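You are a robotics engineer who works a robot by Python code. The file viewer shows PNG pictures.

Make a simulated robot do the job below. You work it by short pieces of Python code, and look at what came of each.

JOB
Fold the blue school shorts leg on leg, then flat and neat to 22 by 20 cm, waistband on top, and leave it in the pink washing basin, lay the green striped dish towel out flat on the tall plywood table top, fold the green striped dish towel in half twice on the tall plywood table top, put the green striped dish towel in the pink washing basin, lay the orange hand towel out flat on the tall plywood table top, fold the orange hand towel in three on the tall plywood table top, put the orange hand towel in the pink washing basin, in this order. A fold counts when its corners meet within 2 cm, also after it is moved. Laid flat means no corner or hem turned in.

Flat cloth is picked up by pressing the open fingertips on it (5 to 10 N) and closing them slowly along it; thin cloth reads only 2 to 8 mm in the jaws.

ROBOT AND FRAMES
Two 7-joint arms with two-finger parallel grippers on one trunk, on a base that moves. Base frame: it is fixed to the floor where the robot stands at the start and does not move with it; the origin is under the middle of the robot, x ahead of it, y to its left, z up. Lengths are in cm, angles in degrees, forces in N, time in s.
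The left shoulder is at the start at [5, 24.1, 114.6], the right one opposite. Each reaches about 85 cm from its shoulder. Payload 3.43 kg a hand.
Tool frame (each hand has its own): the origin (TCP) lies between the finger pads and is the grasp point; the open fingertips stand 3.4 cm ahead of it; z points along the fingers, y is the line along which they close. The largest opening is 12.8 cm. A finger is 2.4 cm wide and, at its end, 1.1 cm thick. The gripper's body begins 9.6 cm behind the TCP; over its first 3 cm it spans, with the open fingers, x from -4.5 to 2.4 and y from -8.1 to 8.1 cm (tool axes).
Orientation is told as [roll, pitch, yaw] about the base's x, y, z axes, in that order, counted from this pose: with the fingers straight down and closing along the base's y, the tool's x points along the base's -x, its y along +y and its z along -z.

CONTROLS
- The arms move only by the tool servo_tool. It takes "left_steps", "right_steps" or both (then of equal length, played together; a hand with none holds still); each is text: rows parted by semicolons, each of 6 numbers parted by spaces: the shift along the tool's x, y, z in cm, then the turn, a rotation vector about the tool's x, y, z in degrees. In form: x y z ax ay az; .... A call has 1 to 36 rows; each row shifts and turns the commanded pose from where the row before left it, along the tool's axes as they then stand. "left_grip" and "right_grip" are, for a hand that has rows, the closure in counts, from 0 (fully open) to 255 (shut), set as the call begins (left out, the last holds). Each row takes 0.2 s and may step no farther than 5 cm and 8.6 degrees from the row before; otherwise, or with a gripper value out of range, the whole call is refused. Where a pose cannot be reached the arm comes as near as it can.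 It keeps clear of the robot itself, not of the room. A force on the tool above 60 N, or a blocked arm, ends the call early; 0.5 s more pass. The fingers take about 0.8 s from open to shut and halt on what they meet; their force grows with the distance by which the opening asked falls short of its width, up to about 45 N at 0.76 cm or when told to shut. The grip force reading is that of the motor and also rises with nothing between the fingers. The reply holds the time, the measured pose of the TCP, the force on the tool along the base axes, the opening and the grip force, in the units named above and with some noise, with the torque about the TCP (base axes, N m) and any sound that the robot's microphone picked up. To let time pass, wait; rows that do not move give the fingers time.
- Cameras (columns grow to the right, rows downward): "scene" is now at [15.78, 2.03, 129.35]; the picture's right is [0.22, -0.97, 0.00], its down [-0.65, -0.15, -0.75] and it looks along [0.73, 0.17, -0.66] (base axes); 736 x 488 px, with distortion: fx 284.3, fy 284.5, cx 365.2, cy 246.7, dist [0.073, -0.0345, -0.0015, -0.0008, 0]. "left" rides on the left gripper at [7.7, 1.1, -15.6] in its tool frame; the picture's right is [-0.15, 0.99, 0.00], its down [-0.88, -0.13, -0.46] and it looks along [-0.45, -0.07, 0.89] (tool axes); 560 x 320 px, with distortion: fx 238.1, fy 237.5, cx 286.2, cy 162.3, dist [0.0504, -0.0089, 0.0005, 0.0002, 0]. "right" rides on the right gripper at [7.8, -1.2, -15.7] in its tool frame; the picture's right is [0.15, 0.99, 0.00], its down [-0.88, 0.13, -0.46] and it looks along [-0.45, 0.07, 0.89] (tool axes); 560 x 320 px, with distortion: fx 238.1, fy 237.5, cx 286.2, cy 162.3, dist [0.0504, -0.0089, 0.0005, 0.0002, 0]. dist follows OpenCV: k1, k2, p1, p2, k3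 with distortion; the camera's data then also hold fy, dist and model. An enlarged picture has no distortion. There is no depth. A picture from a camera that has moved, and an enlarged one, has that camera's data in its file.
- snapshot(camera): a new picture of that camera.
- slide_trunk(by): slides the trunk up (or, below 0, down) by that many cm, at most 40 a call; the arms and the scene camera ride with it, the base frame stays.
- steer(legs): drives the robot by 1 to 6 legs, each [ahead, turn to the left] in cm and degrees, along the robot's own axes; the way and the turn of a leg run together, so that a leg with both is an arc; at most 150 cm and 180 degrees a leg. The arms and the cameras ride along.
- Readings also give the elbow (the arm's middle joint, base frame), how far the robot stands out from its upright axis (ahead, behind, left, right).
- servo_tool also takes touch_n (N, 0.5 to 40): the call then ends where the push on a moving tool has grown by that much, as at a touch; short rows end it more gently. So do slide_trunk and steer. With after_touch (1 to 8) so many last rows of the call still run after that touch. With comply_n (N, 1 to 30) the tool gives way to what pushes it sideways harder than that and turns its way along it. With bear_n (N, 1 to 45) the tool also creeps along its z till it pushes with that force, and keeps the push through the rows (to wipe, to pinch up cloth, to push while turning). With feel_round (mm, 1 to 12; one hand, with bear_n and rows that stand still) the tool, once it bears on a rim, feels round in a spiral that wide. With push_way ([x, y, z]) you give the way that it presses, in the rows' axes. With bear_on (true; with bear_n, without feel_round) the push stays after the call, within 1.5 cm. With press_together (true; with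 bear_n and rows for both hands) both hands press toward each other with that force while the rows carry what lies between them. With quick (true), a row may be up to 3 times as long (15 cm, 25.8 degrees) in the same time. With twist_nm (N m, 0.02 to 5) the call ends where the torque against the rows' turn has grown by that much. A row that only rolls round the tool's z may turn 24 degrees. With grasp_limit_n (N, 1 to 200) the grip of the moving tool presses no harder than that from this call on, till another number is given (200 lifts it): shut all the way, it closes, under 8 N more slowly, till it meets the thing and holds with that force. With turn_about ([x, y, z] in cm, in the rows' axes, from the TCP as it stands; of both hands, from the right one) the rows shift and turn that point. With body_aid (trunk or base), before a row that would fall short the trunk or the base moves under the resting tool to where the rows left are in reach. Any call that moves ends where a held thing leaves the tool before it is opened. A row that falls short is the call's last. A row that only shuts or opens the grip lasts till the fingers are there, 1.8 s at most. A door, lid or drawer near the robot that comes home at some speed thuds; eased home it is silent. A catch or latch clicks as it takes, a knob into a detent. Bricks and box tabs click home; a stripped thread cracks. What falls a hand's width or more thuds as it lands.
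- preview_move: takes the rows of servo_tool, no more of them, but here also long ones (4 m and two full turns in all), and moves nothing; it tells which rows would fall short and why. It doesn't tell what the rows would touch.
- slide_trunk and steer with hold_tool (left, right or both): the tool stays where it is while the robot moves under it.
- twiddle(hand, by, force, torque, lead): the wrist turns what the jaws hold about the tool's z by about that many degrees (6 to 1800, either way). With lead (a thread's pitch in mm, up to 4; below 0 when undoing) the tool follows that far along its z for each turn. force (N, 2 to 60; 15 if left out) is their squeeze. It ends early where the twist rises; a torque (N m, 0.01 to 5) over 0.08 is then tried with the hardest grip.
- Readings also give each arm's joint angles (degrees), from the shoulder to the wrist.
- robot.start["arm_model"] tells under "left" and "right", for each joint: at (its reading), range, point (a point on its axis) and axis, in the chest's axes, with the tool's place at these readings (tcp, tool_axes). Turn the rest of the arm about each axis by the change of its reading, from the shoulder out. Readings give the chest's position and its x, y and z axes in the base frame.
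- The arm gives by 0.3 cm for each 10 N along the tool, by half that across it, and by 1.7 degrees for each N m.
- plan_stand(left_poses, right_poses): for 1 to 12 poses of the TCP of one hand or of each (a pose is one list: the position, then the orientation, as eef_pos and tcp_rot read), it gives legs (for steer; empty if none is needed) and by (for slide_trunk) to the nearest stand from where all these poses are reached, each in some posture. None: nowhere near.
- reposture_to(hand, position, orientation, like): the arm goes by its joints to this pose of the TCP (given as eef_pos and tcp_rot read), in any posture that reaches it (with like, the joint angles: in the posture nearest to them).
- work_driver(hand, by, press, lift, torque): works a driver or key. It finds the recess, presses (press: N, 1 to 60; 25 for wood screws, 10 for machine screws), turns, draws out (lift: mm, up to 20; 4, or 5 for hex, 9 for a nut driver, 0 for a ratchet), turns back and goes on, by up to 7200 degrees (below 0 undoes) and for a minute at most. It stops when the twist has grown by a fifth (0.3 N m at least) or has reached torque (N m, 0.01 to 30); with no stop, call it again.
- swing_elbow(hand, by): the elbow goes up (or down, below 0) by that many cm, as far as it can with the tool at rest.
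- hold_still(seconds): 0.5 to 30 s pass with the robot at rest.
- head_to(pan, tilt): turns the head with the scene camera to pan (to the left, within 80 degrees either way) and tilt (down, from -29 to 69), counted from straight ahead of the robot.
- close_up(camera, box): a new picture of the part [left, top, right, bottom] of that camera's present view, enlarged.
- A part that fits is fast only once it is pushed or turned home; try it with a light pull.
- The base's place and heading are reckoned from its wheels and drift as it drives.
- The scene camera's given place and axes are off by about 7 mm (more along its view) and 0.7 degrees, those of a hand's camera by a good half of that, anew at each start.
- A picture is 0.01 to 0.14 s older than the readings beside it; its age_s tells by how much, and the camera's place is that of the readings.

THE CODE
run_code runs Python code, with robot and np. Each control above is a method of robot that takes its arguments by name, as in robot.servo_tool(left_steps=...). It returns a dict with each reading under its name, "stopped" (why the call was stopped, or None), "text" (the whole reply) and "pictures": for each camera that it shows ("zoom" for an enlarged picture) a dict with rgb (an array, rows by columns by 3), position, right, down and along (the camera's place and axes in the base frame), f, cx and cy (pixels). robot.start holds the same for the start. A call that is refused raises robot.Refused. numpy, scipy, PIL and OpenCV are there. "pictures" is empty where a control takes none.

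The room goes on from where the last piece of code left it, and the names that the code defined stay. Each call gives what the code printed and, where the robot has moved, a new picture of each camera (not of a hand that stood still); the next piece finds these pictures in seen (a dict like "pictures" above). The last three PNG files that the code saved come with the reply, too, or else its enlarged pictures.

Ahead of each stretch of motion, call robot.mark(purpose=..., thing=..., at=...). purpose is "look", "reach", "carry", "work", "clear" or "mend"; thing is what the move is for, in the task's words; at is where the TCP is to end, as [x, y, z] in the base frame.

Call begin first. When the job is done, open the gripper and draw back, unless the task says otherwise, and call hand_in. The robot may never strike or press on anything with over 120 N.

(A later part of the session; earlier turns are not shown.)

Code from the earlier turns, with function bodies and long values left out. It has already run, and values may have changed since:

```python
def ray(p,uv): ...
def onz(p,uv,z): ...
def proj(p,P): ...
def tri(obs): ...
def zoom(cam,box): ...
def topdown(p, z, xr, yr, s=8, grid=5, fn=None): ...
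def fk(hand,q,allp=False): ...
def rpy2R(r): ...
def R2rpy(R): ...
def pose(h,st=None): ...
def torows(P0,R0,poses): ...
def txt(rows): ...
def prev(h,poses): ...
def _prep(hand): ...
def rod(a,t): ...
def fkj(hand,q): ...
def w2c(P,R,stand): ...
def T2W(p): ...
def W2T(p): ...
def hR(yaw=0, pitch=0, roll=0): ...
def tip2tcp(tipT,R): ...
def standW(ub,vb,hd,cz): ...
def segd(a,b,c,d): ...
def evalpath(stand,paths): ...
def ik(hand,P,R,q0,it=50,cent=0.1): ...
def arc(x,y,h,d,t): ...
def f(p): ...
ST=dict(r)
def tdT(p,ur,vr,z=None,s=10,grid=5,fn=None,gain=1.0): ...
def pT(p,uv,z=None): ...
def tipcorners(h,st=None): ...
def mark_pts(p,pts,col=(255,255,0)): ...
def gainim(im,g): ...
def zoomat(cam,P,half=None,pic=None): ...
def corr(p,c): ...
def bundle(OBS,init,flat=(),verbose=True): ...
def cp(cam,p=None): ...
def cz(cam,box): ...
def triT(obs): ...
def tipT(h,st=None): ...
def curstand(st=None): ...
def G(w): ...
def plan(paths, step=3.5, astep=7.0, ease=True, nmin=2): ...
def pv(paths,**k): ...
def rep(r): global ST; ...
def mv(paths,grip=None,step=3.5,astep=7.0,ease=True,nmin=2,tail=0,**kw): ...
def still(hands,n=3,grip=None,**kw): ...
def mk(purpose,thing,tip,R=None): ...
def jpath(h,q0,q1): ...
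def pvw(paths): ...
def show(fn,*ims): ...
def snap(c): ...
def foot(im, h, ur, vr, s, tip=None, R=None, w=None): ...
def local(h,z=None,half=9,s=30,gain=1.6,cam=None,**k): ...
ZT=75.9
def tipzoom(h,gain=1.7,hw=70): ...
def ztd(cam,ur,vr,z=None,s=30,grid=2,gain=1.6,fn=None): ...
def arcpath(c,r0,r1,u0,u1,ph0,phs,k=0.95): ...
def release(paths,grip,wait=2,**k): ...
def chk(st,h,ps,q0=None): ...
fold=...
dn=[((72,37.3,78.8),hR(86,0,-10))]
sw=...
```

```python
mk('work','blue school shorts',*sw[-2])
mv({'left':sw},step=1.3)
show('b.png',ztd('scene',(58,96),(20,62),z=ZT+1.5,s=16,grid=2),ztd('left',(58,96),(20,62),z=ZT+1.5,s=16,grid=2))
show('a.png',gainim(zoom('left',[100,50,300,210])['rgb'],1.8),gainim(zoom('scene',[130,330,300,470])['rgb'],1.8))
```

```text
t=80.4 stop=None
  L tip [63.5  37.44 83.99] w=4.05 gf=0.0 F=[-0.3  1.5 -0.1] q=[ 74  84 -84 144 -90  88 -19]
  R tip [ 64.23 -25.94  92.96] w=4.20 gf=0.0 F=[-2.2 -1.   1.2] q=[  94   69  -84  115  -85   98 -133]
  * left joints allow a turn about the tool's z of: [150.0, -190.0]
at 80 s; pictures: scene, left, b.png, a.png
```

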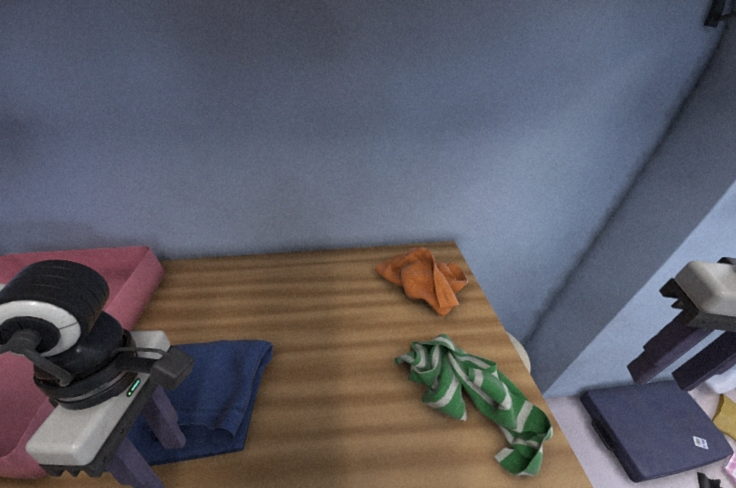

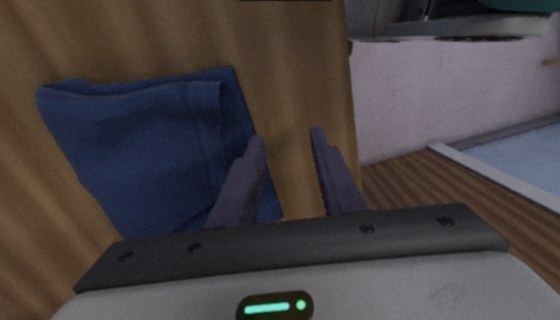

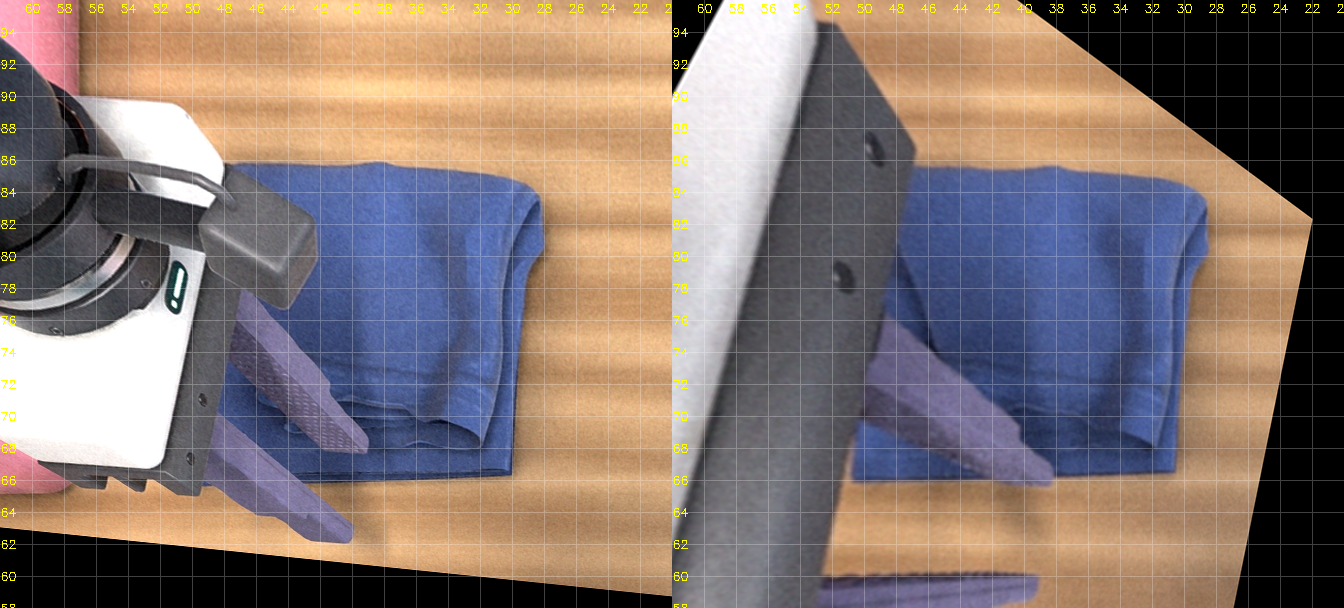

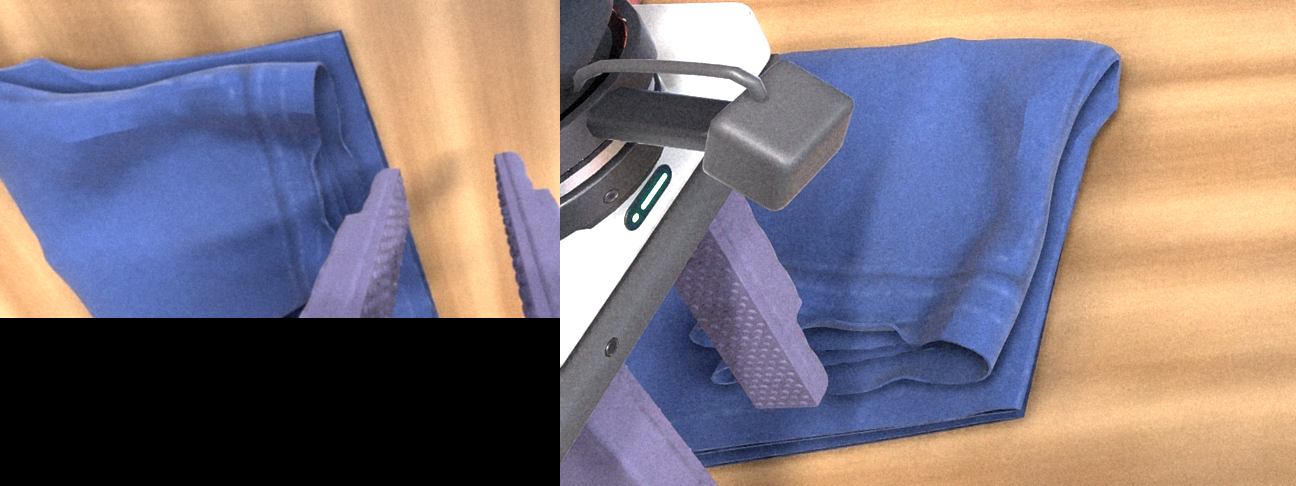

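```python
Rg=hR(88,0,8);tg_=(83.2,38.8,83.5)
mk('reach','blue school shorts',tg_,Rg)
mv({'left':[(tg_,Rg)]},grip={'left':5.5},step=4)
show('b.png',ztd('scene',(58,96),(20,62),z=ZT+1.5,s=16,grid=2),ztd('left',(58,96),(20,62),z=ZT+1.5,s=16,grid=2))
za=cz('scene',[90,370,260,482]);zb=cz('left',[280,70,500,220])
show('a.png',gainim(za['rgb'],1.8),gainim(zb['rgb'],1.8))
```

```text
t=82.1 stop=None
  L tip [83.23 38.72 83.49] w=5.55 gf=0.0 F=[-2.   2.6 -1.9] q=[ 80  67 -85 102 -88  92 -42]
  R tip [ 64.21 -25.93  92.97] w=4.20 gf=0.0 F=[-1.2 -1.1  0.2] q=[  94   69  -84  115  -85   98 -132]
  * left joints allow a turn about the tool's z of: [130.0, -210.0]
at 82 s; pictures: scene, left, b.png, a.png
```

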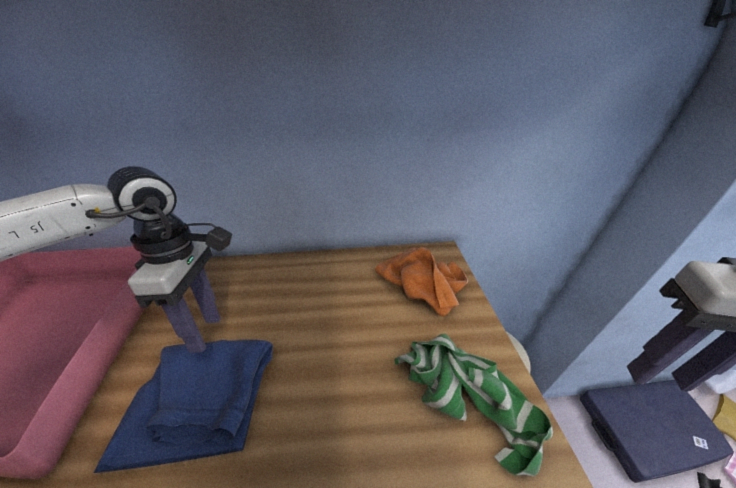

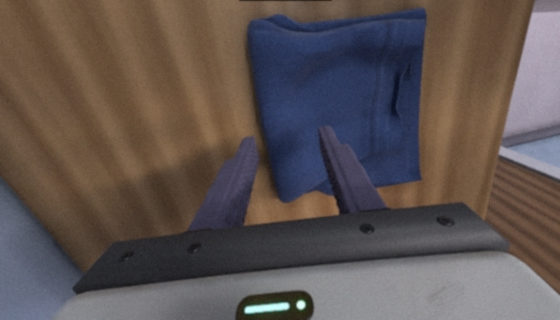

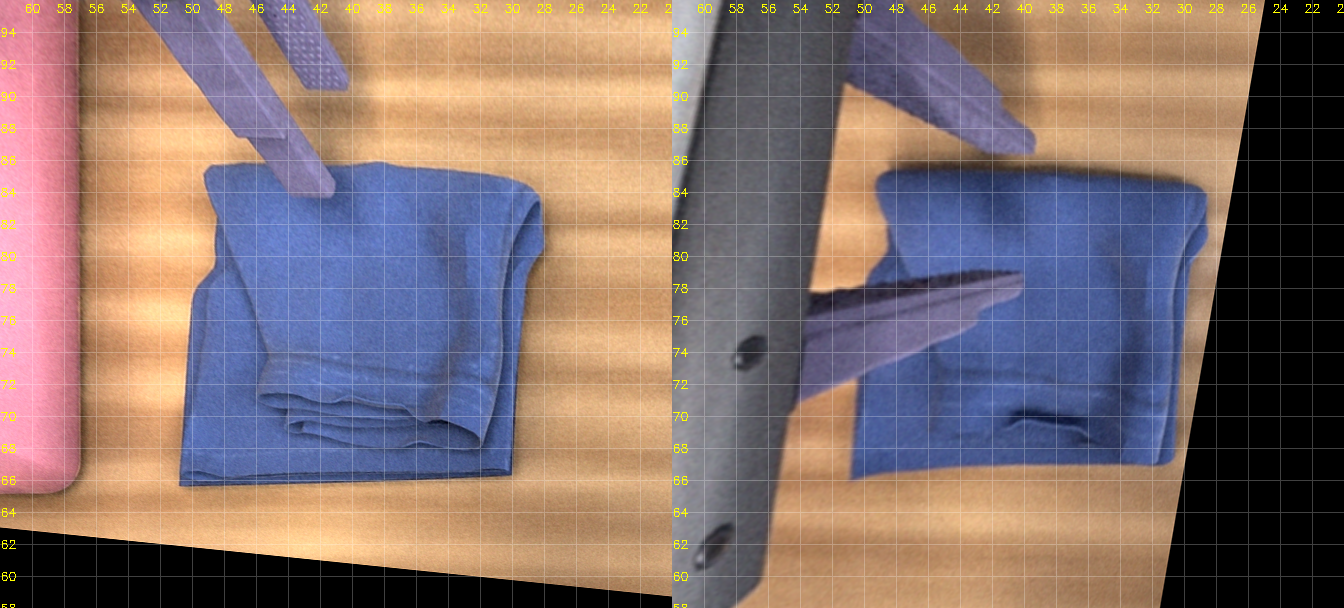

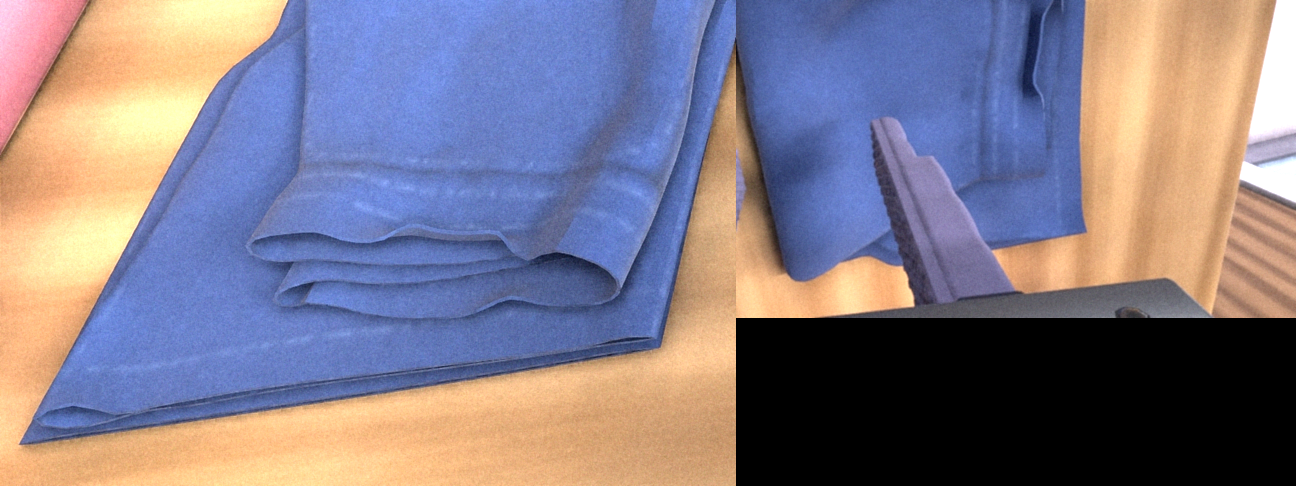

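```python
mk('reach','blue school shorts',(83.1,39,76.8),Rg)
mv({'left':[((83.1,39,77.6),Rg)]},step=1.5,touch_n=6)
mk('work','blue school shorts',(83.1,39,76.8),Rg)
still(['left'],n=4,bear_n=8)
still(['left'],n=6,grip={'left':0},bear_n=8,grasp_limit_n=7.5)
still(['left'],n=3,grip={'left':0},grasp_limit_n=25)
show('a.png',tipzoom('left',hw=110),gainim(zoom('scene',[90,330,290,475])['rgb'],1.8))
```

```text
t=84.9 stop=None
  L tip [83.1  39.05 77.55] w=5.55 gf=0.3 F=[0.8 1.7 0.5] q=[ 75  66 -90 100 -92  84 -42]
  R tip [ 64.22 -25.93  92.96] w=4.20 gf=0.1 F=[-0.3 -1.   0.2] q=[  94   69  -84  115  -85   98 -133]
  * left joints allow a turn about the tool's z of: [130.0, -210.0]
t=86.0 stop=None
  L tip [82.96 39.03 76.71] w=5.55 gf=0.0 F=[1.5 0.4 2.3] q=[ 74  65 -90  99 -93  82 -42]
  R tip [ 64.22 -25.93  92.96] w=4.20 gf=0.1 F=[-0.3 -0.9  0.3] q=[  94   69  -84  115  -85   98 -133]
  * left joints allow a turn about the tool's z of: [130.0, -210.0]
t=89.8 stop=None
  L tip [83.01 38.98 76.69] w=2.12 gf=4.6 F=[0.4 1.5 7.8] q=[ 74  66 -90 100 -93  82 -42]
  R tip [ 64.19 -25.95  92.96] w=4.20 gf=0.1 F=[-0.6 -1.3  0.7] q=[  94   69  -84  115  -85   98 -133]
  * left joints allow a turn about the tool's z of: [130.0, -210.0]
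t=91.1 stop=None
  L tip [83.1  38.98 76.81] w=1.38 gf=16.4 F=[0.9 1.7 8.6] q=[ 74  66 -90 100 -94  82 -42]
  R tip [ 64.18 -25.94  92.97] w=4.20 gf=0.1 F=[-0.6 -1.3  0.7] q=[  94   69  -84  115  -85   98 -133]
  * left joints allow a turn about the tool's z of: [130.0, -210.0]
at 93 s; pictures: scene, left, a.png
```

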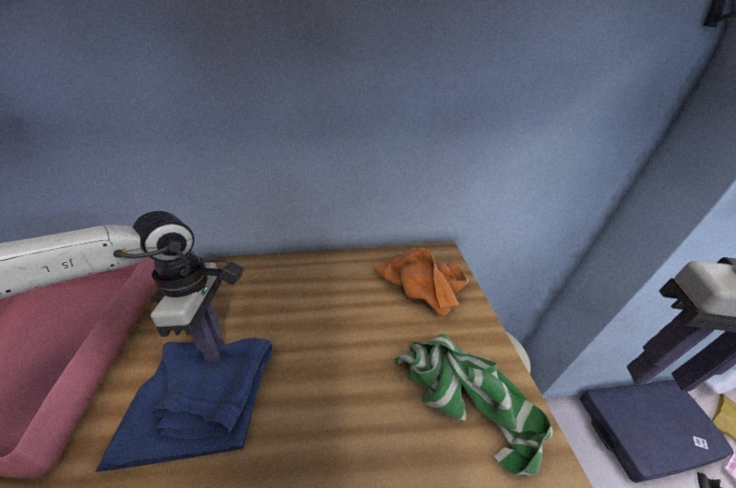

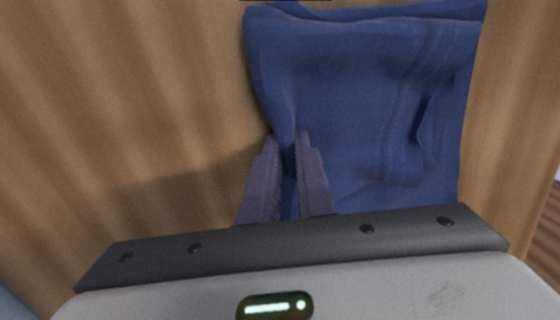

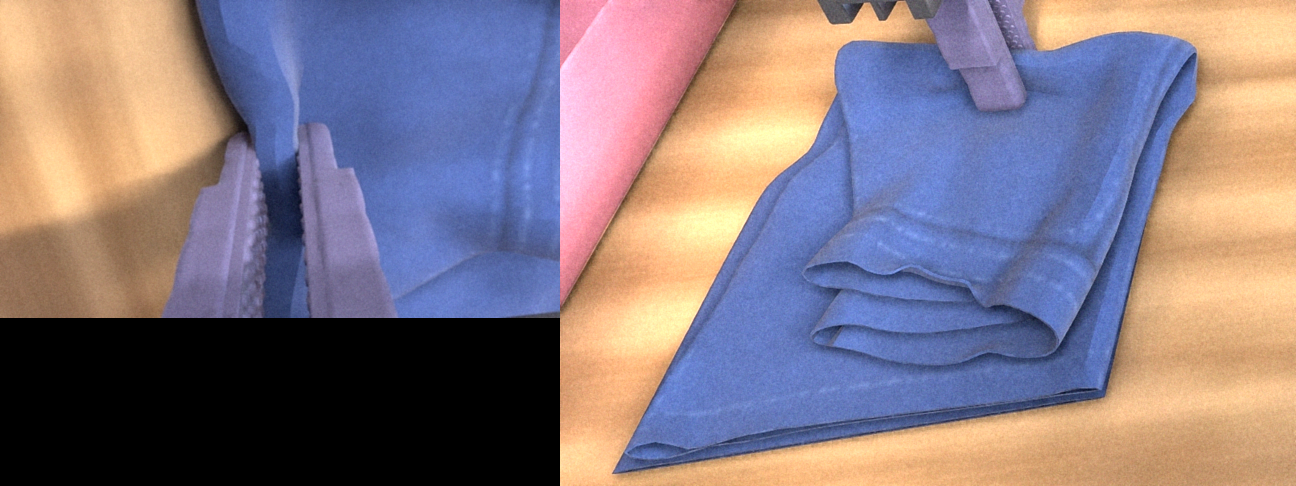

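```python
print(tipT('left'), ST['left_width'], curstand())
S=snap('scene')
print('basin rim far right',pT(S,(150,248),83.7),'bottom right edge',pT(S,[(163,272),(45,478)],76.3))
lift=[((81,39,83),hR(88,0,6)),((79,39.5,92),hR(86,0,3)),((80,42,101),hR(80,0,0))]
carry=[((86,55,104),hR(50,8,0)),((93,74,103),hR(15,15,0)),((96,84,98),hR(0,18,0))]
lay=[((96,84,92),hR(0,16,3)),((96,79,86),hR(0,15,8)),((96,73,78.5),hR(0,12,12))]
print(pv({'left':lift+carry+lay},step=4))
print(chk(curstand(),'left',lift+carry+lay))
```

```text
[83.1  38.98 76.81] 1.38 (31.63, 20.58, np.float64(-6.926739716320767), 114.64)
basin rim far right [[109.16  59.05  83.7 ]] bottom right edge [[108.36  58.96  76.3 ]
 [ 65.53  58.59  76.3 ]]
26 rows: left hand would fall short: row 17, 18, 19, 20 (row 17: joint 7 at its end (1 is at the shoulder); short by 2.5 cm and 4.0 degrees; another posture of the arm reaches the last pose; with body_aid the robot looks for a place from which the rows are in reach)
[[  88   71  -96  110  -89   86  -38    0    0]
 [ 101   76  -94  118  -82   97  -36    0    0]
 [ 119   77  -97  113  -75  107  -46    0    0]
 [ 126   81 -101   96  -90  112 -101    0    0]
 [ 159   79 -146   61  -90   91 -172    0    2]
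 [ 153   85 -147   61 -102   73 -172    4   23]
 [ 142   85 -147   61 -100   66 -172    3   20]
 [ 131   83 -147   65  -95   60 -172    2   10]
 [ 102   76 -129   63  -90   55 -172    0    2]]
at 99 s; pictures: scene
```

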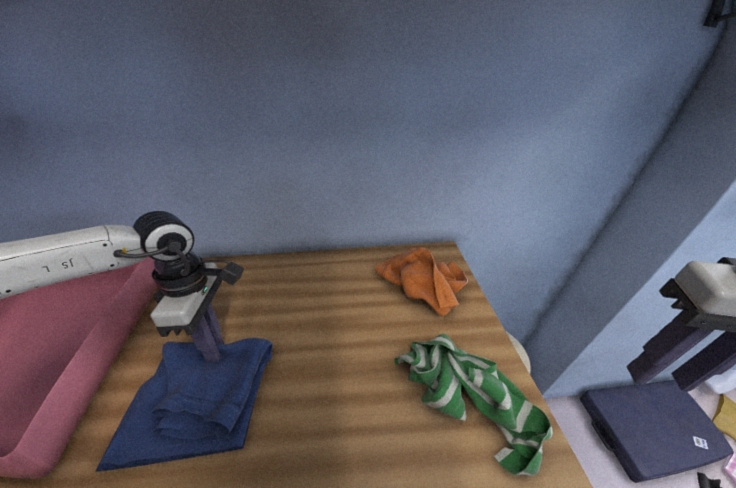

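```python
mk('carry','blue school shorts',*lift[-1])
mv({'left':lift},step=2.5)
show('a.png',gainim(zoom('scene',[0,150,330,400])['rgb'],1.8),gainim(zoom('left',[150,0,450,230])['rgb'],1.8))
```

```text
t=102.4 stop=None
  L tip [ 79.98  42.09 100.54] w=1.15 gf=23.4 F=[-0.8 -0.8 -2.1] q=[ 97  77 -73 113 -78 111 -46]
  R tip [ 64.23 -25.93  92.96] w=4.20 gf=0.2 F=[ 0.2 -1.6  1.8] q=[  94   69  -84  115  -85   98 -133]
  * left joints allow a turn about the tool's z of: [120.0, -210.0]
at 104 s; pictures: scene, left, a.png
```

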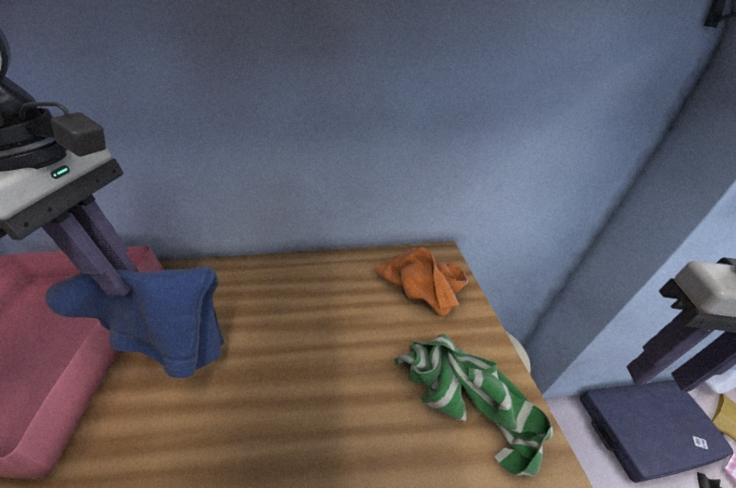

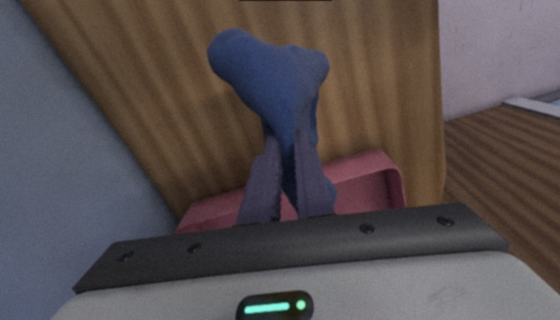

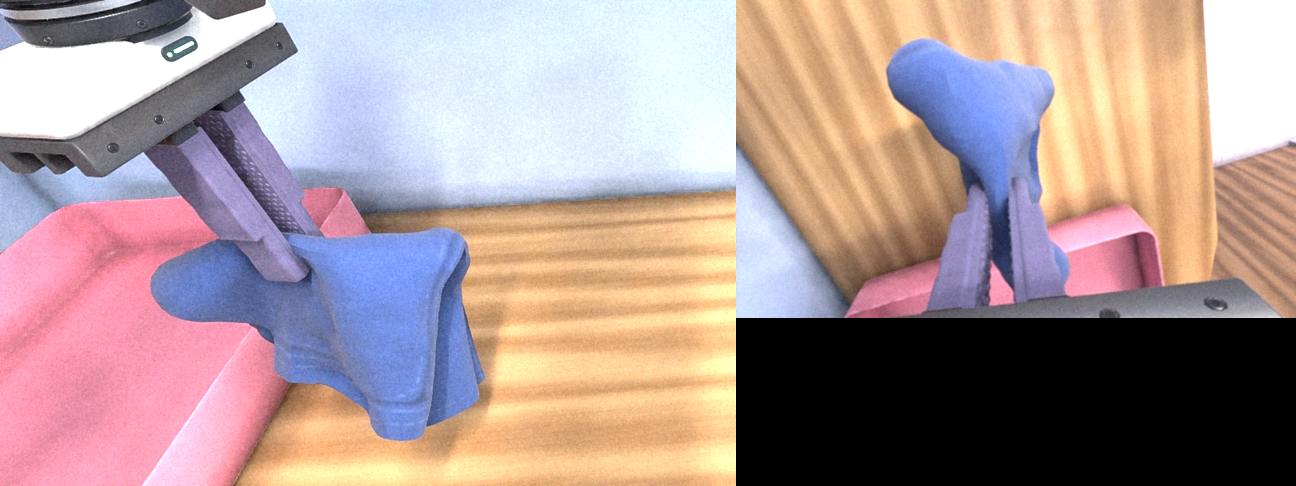

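```python
carry=[((83,48,104.5),hR(65,3,0)),((89,62,105),hR(42,8,0)),((95,77,104),hR(22,10,0)),((96,83,96.5),hR(18,10,0))]
lay=[((96,81,91),hR(14,8,5)),((96,76,85),hR(10,6,8)),((96,70.5,78.5),hR(6,5,12))]
print(pv({'left':carry+lay},step=4))
print(chk(curstand(),'left',carry+lay))
```

```text
19 rows: left hand would fall short: row 10, 11, 12, 13 (row 10: joint 7 at its end (1 is at the shoulder); short by 0.8 cm and 1.0 degrees; another posture of the arm reaches the last pose; with body_aid the robot looks for a place from which the rows are in reach)
[[ 127   77 -102  102  -79  113  -73    0    0]
 [ 128   80 -103   81  -95  111 -125    0    0]
 [ 136   71 -126   43  -90   92 -172    1    5]
 [ 131   77 -132   46  -90   78 -172    3   12]
 [ 119   76 -128   49  -90   74 -172    2   10]
 [ 102   74 -117   52  -90   72 -172    1    5]
 [  91   68 -116   52  -87   67 -172    0    0]]
at 106 s; pictures: scene
```

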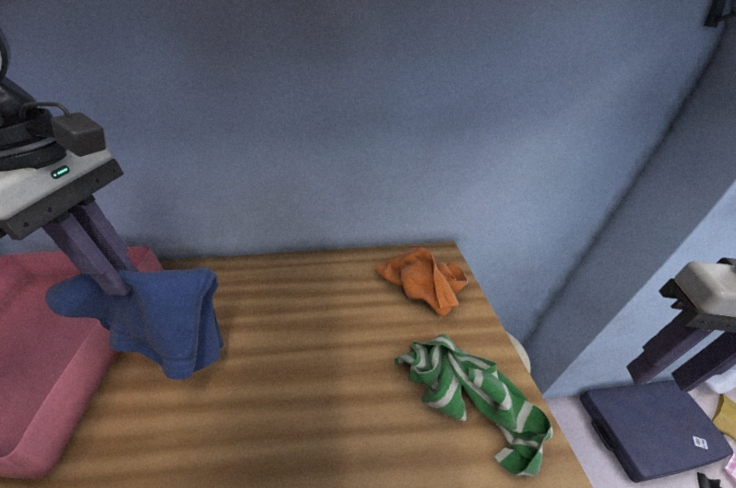

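```python
carry=[((83,48,104.5),hR(66,2,4)),((89,62,105),hR(46,5,10)),((94.5,76,104.5),hR(29,6,17)),((95.3,81.5,97),hR(23,6,20))]
lay=[((95.5,80,91.5),hR(17,6,20)),((95.8,75.5,85.5),hR(11,5,20)),((96,70,78.7),hR(6,4,20))]
s_=pv({'left':carry+lay},step=4);print(s_)
print(chk(curstand(),'left',carry+lay))
if 'every row' in s_:
    mk('carry','blue school shorts',*lay[-1])
    rep(robot.head_to(pan=32,tilt=40))
    mv({'left':carry},step=3,astep=6)
    show('a.png',gainim(zoom('scene',[60,130,330,330])['rgb'],1.7),gainim(zoom('left',[150,0,450,230])['rgb'],1.7))
```

```text
19 rows: left hand would fall short: row 11, 12 (row 11: joint 7 at its end (1 is at the shoulder); short by 1.5 cm and 2.0 degrees; another posture of the arm reaches the last pose; with body_aid the robot looks for a place from which the rows are in reach)
[[ 132   73 -110   98  -76  113  -74    0    0]
 [ 133   70 -117   71  -92  113 -122    0    0]
 [ 121   55 -125   24  -93   98 -172    0    0]
 [ 117   62 -133   33  -90   84 -172    1    4]
 [ 112   65 -131   40  -90   78 -172    0    2]
 [  95   68 -108   48 -100   79 -170    0    0]
 [  84   67 -104   56 -102   73 -163    0    0]]
at 106 s; pictures: scene
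```

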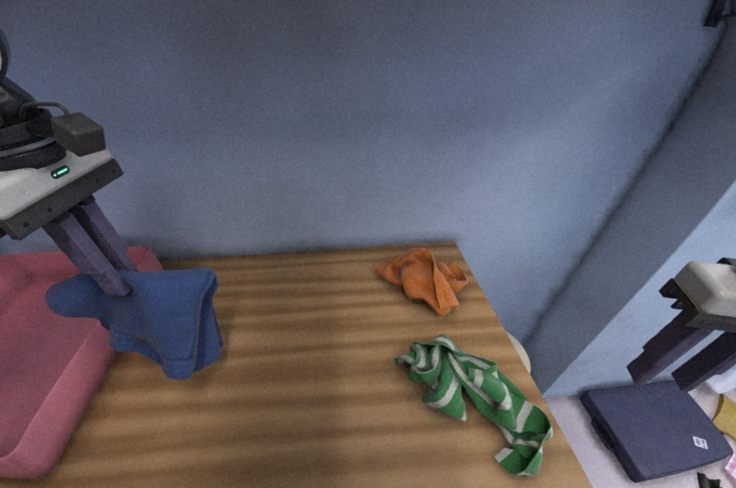

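```python
carry=[((83,48,104.5),hR(66,2,4)),((88.5,62,105),hR(46,7,9)),((93.5,75.5,104.5),hR(29,12,15)),((94.5,81,97),hR(23,12,18))]
lay=[((95,79.5,91.5),hR(17,10,19)),((95.5,75.3,85.5),hR(11,7,20)),((95.8,70,78.7),hR(6,4,20))]
s_=pv({'left':carry+lay},step=4);print(s_)
if 'every row' in s_:
    mk('carry','blue school shorts',*lay[-1])
    rep(robot.head_to(pan=32,tilt=40))
    mv({'left':carry},step=3,astep=6)
    show('a.png',gainim(zoom('scene',[60,130,330,330])['rgb'],1.7),gainim(zoom('left',[150,0,450,230])['rgb'],1.7))
```

```text
19 rows: every row is in reach
t=107.6 stop=None
  L tip [ 79.98  42.09 100.58] w=1.15 gf=23.8 F=[-0.8 -0.7 -2.4] q=[ 97  76 -73 113 -78 111 -46]
  R tip [ 64.23 -25.93  92.96] w=4.20 gf=0.1 F=[ 0.1 -1.7  1.7] q=[  94   69  -84  115  -85   98 -133]
t=111.5 stop=None
  L tip [94.38 81.08 97.12] w=0.68 gf=25.8 F=[-0.3  1.5 -1.2] q=[ 117   70 -117   42 -102   86 -170]
  R tip [ 64.23 -25.93  92.96] w=4.20 gf=0.0 F=[-0.4  0.1  0.4] q=[  94   69  -84  115  -85   98 -133]
  * left joints allow a turn about the tool's z of: [0.0, -340.0]
at 113 s; pictures: scene, left, a.png
```

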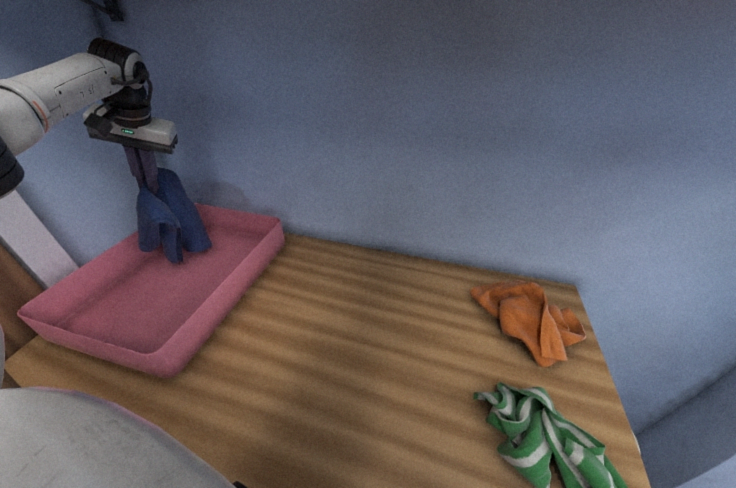

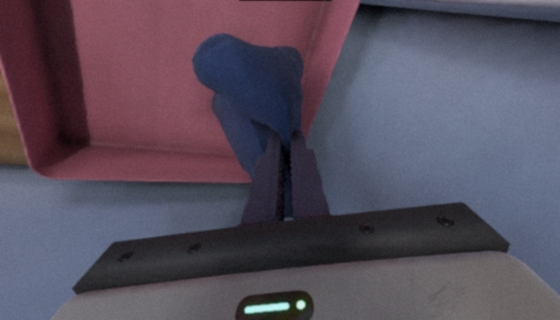

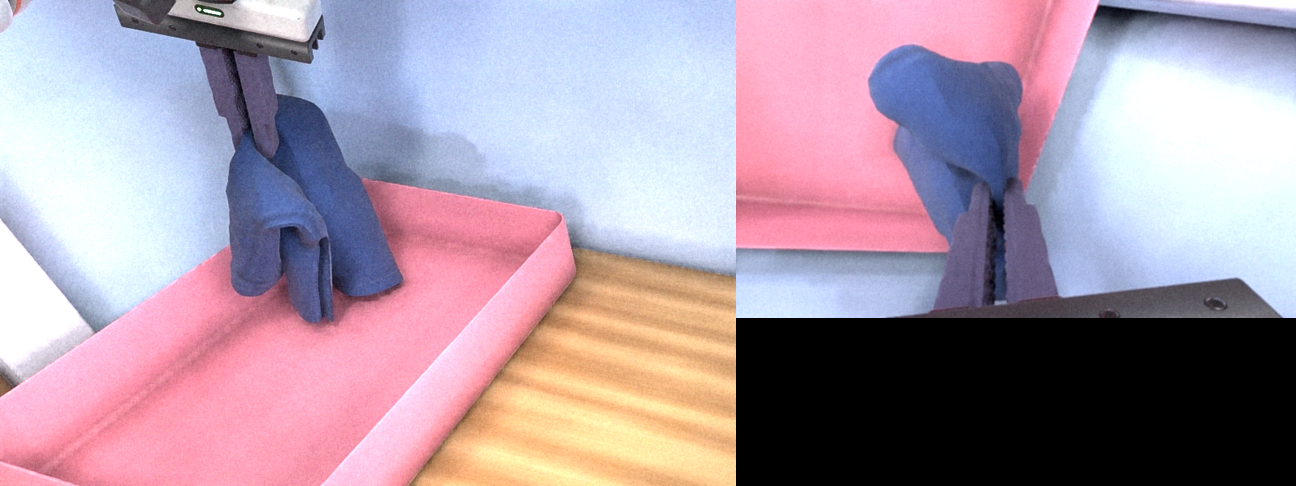

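```python
za=cz('scene',[110,160,240,280]);show('a.png',gainim(za['rgb'],1.9))
show('b.png',tipzoom('left',hw=90,gain=2.0))
S=snap('scene')
for n,uv in (('leg near',(176,263)),('leg far',(210,247)),('leg far2',(195,252)),('waist',(146,250))):
    print(n,[pT(S,uv,z)[0] for z in (76.3,78,80,82)])
```

```text
leg near [array([91.86, 81.87, 76.3 ]), array([90.54, 79.82, 78.  ]), array([88.98, 77.4 , 80.  ]), array([87.43, 74.98, 82.  ])]
leg far [array([100.16,  77.97,  76.3 ]), array([98.57, 76.04, 78.  ]), array([96.71, 73.77, 80.  ]), array([94.84, 71.5 , 82.  ])]
leg far2 [array([97.09, 80.4 , 76.3 ]), array([95.6 , 78.39, 78.  ]), array([93.85, 76.03, 80.  ]), array([92.1 , 73.67, 82.  ])]
waist [array([94.  , 93.79, 76.3 ]), array([92.61, 91.36, 78.  ]), array([90.98, 88.5 , 80.  ]), array([89.34, 85.64, 82.  ])]
at 113 s; pictures: a.png, b.png
```

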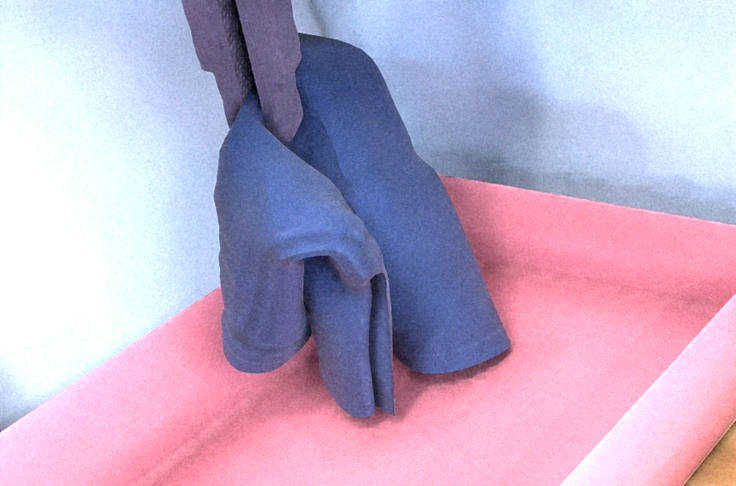

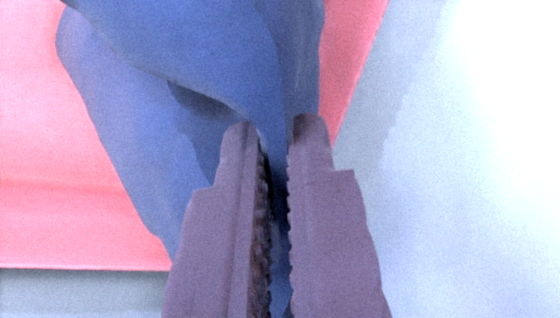

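```python
lay=[((95,78,94),hR(17,10,19)),((95.3,75,89.5),hR(13,8,20)),((95.6,72,84.5),hR(9,5,20))]
mk('carry','blue school shorts',(95.8,68,78.7),hR(6,4,20))
mv({'left':lay},step=2,astep=5)
za=cz('scene',[110,170,270,300]);show('a.png',gainim(za['rgb'],1.9),gainim(zoom('left',[130,0,460,230])['rgb'],1.7))
```

```text
t=114.7 stop=None
  L tip [95.62 71.95 84.45] w=0.68 gf=25.3 F=[-0.2  2.2  0.8] q=[ 103   68 -123   58  -96   76 -163]
  R tip [ 64.22 -25.93  92.96] w=4.20 gf=0.1 F=[-0.4 -1.1 -0.4] q=[  94   69  -84  115  -85   98 -133]
  * left joints allow a turn about the tool's z of: [0.0, -330.0]
at 116 s; pictures: scene, left, a.png
```

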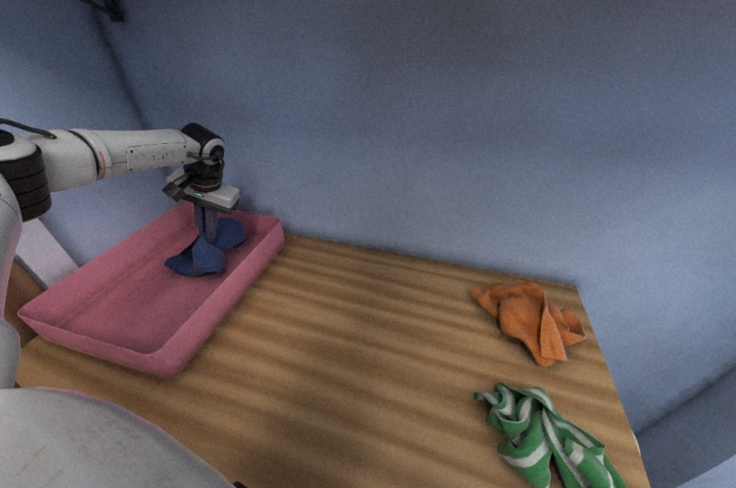

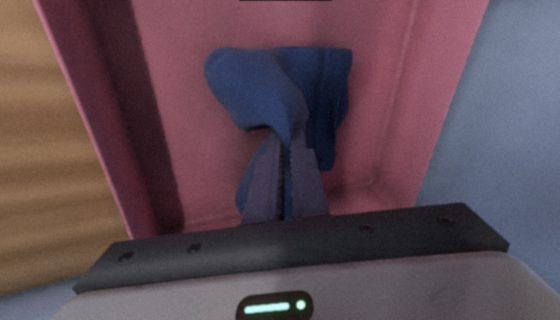

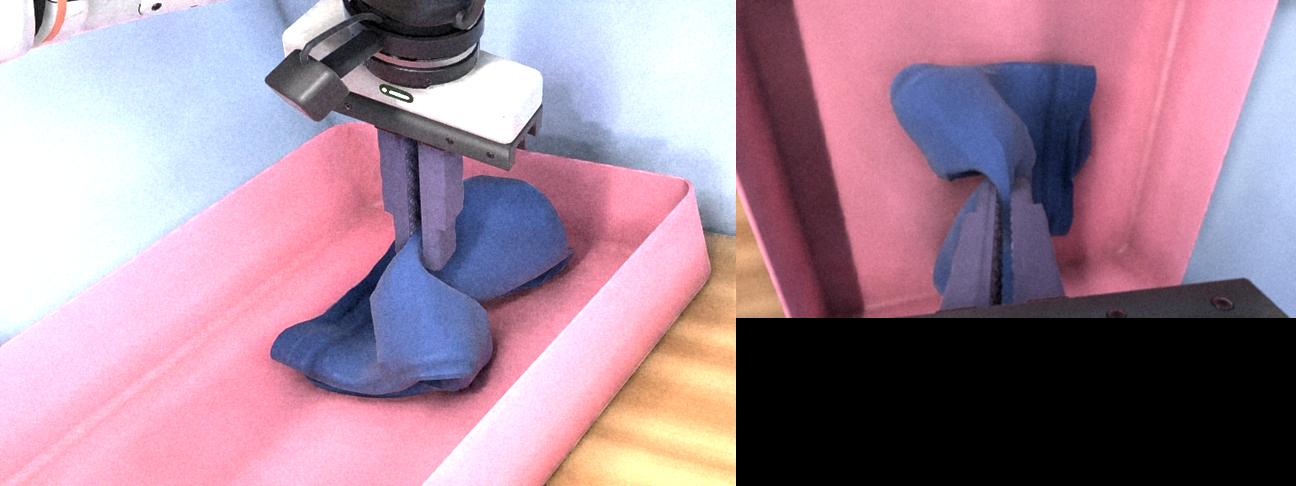

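```python
print(tipT('left'), ST['left_width'])
a=ztd('scene',(78,112),(56,94),z=76.8,s=16,grid=2,gain=1.8);b=ztd('left',(78,112),(56,94),z=76.8,s=16,grid=2,gain=1.9)
show('a.png',a,b)
zb=cz('scene',[155,205,260,285]);show('b.png',gainim(zb['rgb'],2.1))
```

```text
[95.62 71.95 84.45] 0.68
at 117 s; pictures: a.png, b.png
```

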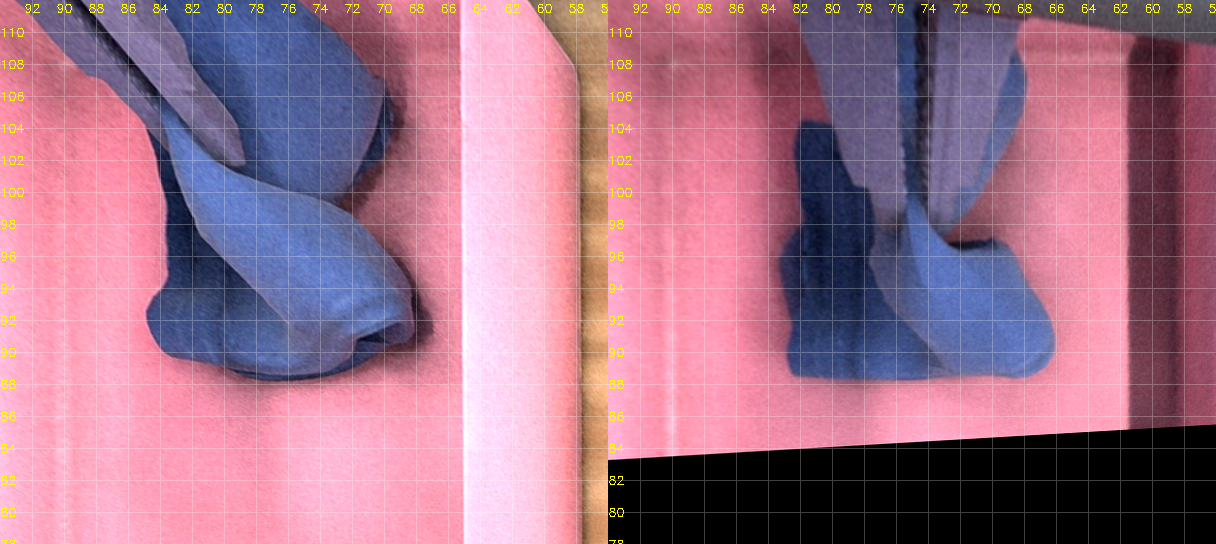

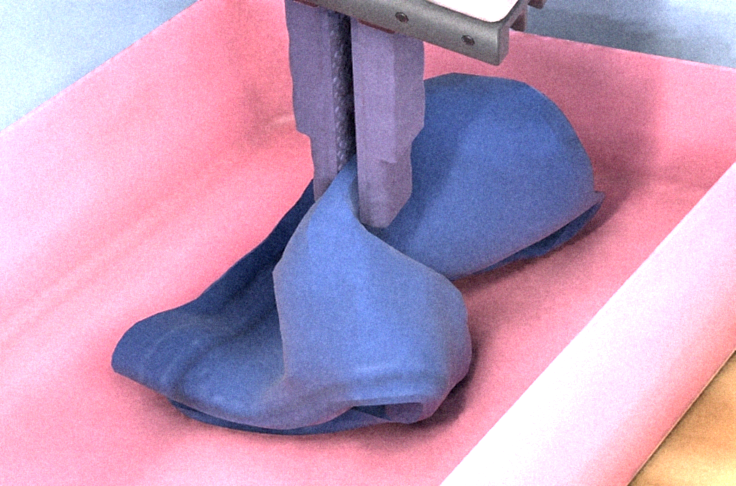

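```python
up=[((95.3,74,90),hR(13,8,17)),((93,76,97.5),hR(24,8,12)),((83,76,98.5),hR(58,4,4)),((73,76,98),hR(88,0,-5))]
dr=[((77,76,94),hR(90,0,-8)),((85,76,92.5),hR(90,0,-14)),((93,75.5,87),hR(90,0,-20)),((100,75,79),hR(90,0,-27))]
s_=pv({'left':up+dr},step=4);print(s_)
print(chk(curstand(),'left',up+dr))
```

```text
23 rows: every row is in reach
[[  98   74  -99   57 -105   85 -166    0    0]
 [ 112   74 -102   51 -105   96 -166    0    0]
 [ 113   90  -91   66 -105  110 -133    0    0]
 [  80  115  -67   87  -85   99 -103    0    0]
 [  71  113  -70   85  -81   86 -101    0    0]
 [  68  103  -67   75  -83   78 -102    0    0]
 [  65   92  -72   64  -82   65 -104    0    0]
 [  59   79  -75   47  -73   49 -113    0    0]]
at 117 s; pictures: scene
```

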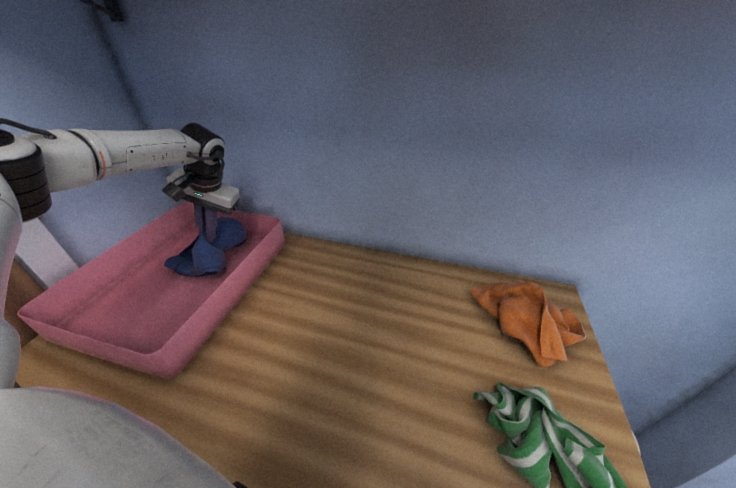

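```python
mk('mend','blue school shorts',*up[-1])
mv({'left':up},step=2.8,astep=6)
print(ST['left_elbow'])
show('a.png',gainim(zoom('scene',[0,170,260,400])['rgb'],1.8),gainim(zoom('left',[150,0,450,230])['rgb'],1.8))
```

```text
t=120.8 stop=None
  L tip [72.92 76.07 97.89] w=0.68 gf=25.5 F=[ 0.6  0.8 -1.8] q=[ 116  112  -84   87 -101  114 -104]
  R tip [ 64.23 -25.92  92.98] w=4.20 gf=0.0 F=[-2.  -1.6 -0.5] q=[  94   69  -84  115  -85   98 -133]
  * left joints allow a turn about the tool's z of: [60.0, -270.0]
[34.5, 74.3, 110.6]
at 122 s; pictures: scene, left, a.png
```

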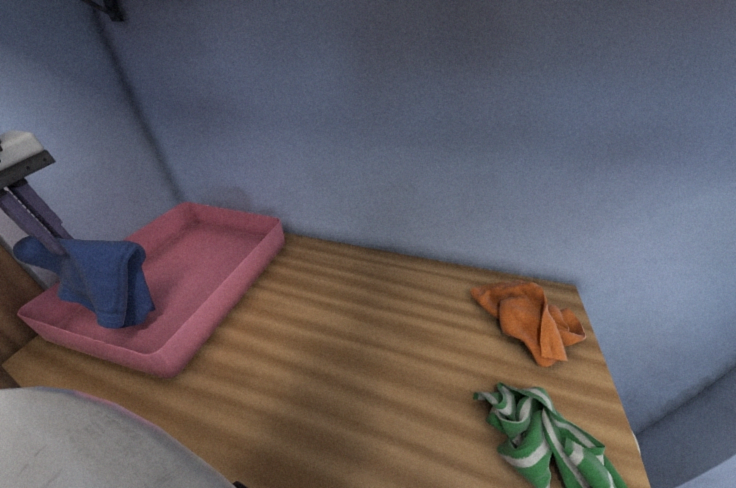

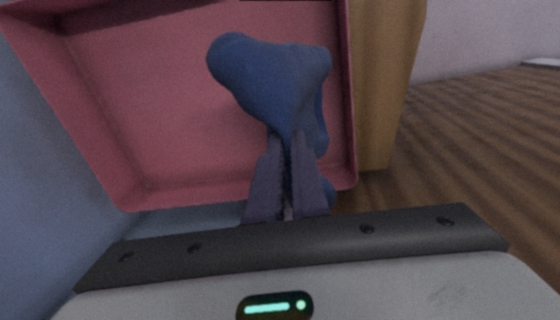

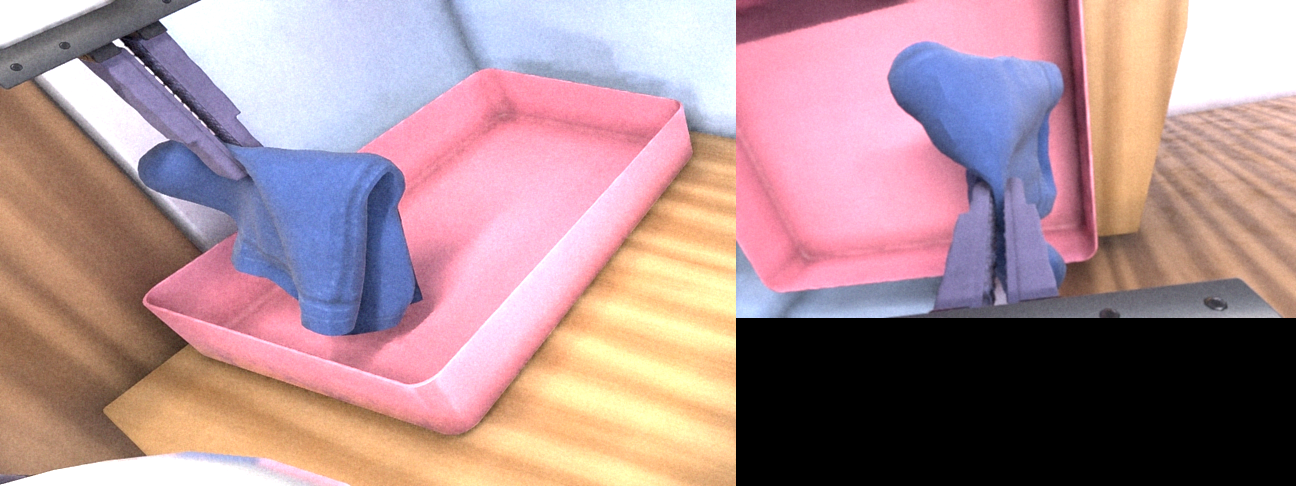

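```python
dr=[((74.5,76,94.5),hR(90,0,-8)),((81,76,93),hR(90,0,-13)),((89,75.7,91),hR(90,0,-18))]
mk('carry','blue school shorts',(101,75,79),hR(90,0,-27))
mv({'left':dr},step=2.2,astep=6)
show('a.png',gainim(zoom('scene',[70,180,260,330])['rgb'],1.9),gainim(zoom('left',[150,0,480,230])['rgb'],1.8))
```

```text
t=125.5 stop=None
  L tip [89.07 75.59 91.06] w=0.68 gf=24.9 F=[-0.8  0.5 -0.2] q=[ 105   98  -98   72  -91   78 -102]
  R tip [ 64.23 -25.93  92.96] w=4.20 gf=0.0 F=[-0.  -0.8  1.4] q=[  94   69  -85  115  -85   97 -133]
  * left joints allow a turn about the tool's z of: [70.0, -270.0]
at 126 s; pictures: scene, left, a.png
```

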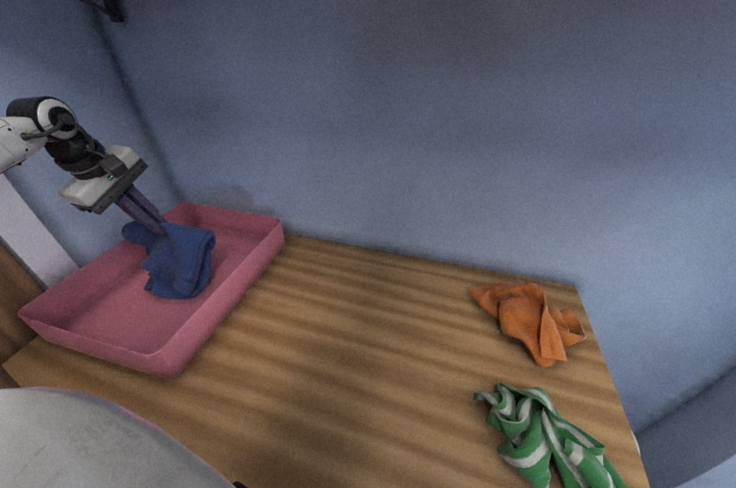

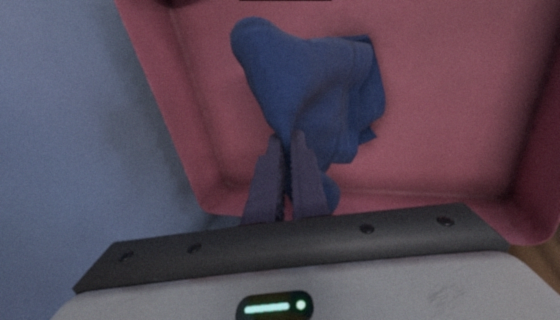

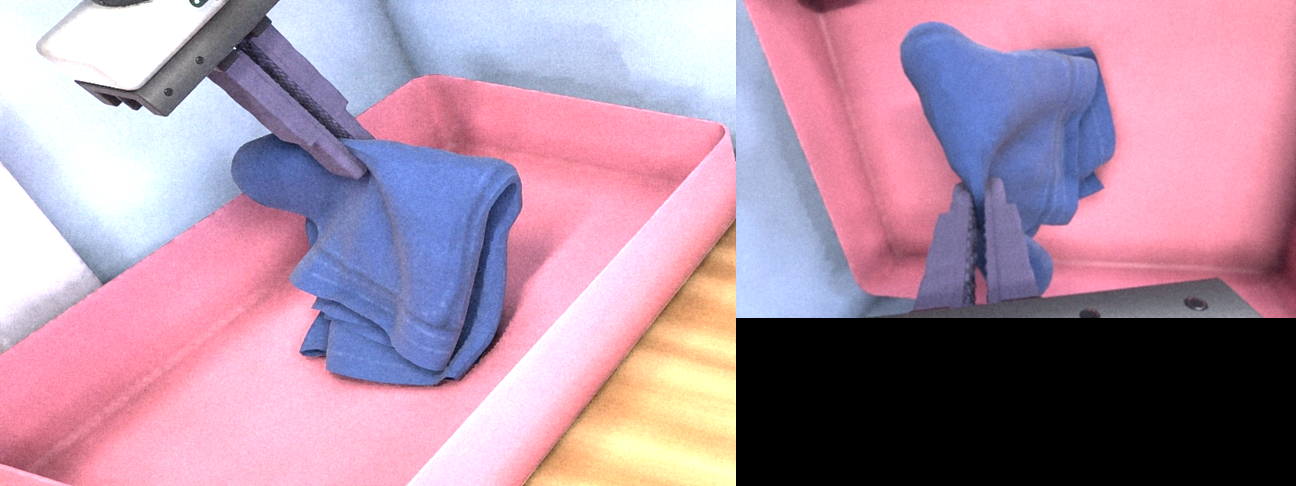

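```python
za=cz('scene',[125,235,225,305]);zb=cz('left',[300,20,420,175])
show('a.png',gainim(za['rgb'],2.2));show('b.png',gainim(zb['rgb'],2.2))
a=ztd('scene',(70,104),(58,92),z=76.8,s=16,grid=2,gain=1.8);b=ztd('left',(70,104),(58,92),z=76.8,s=16,grid=2,gain=1.9)
show('c.png',a,b)
```

```text
at 126 s; pictures: a.png, b.png, c.png
```

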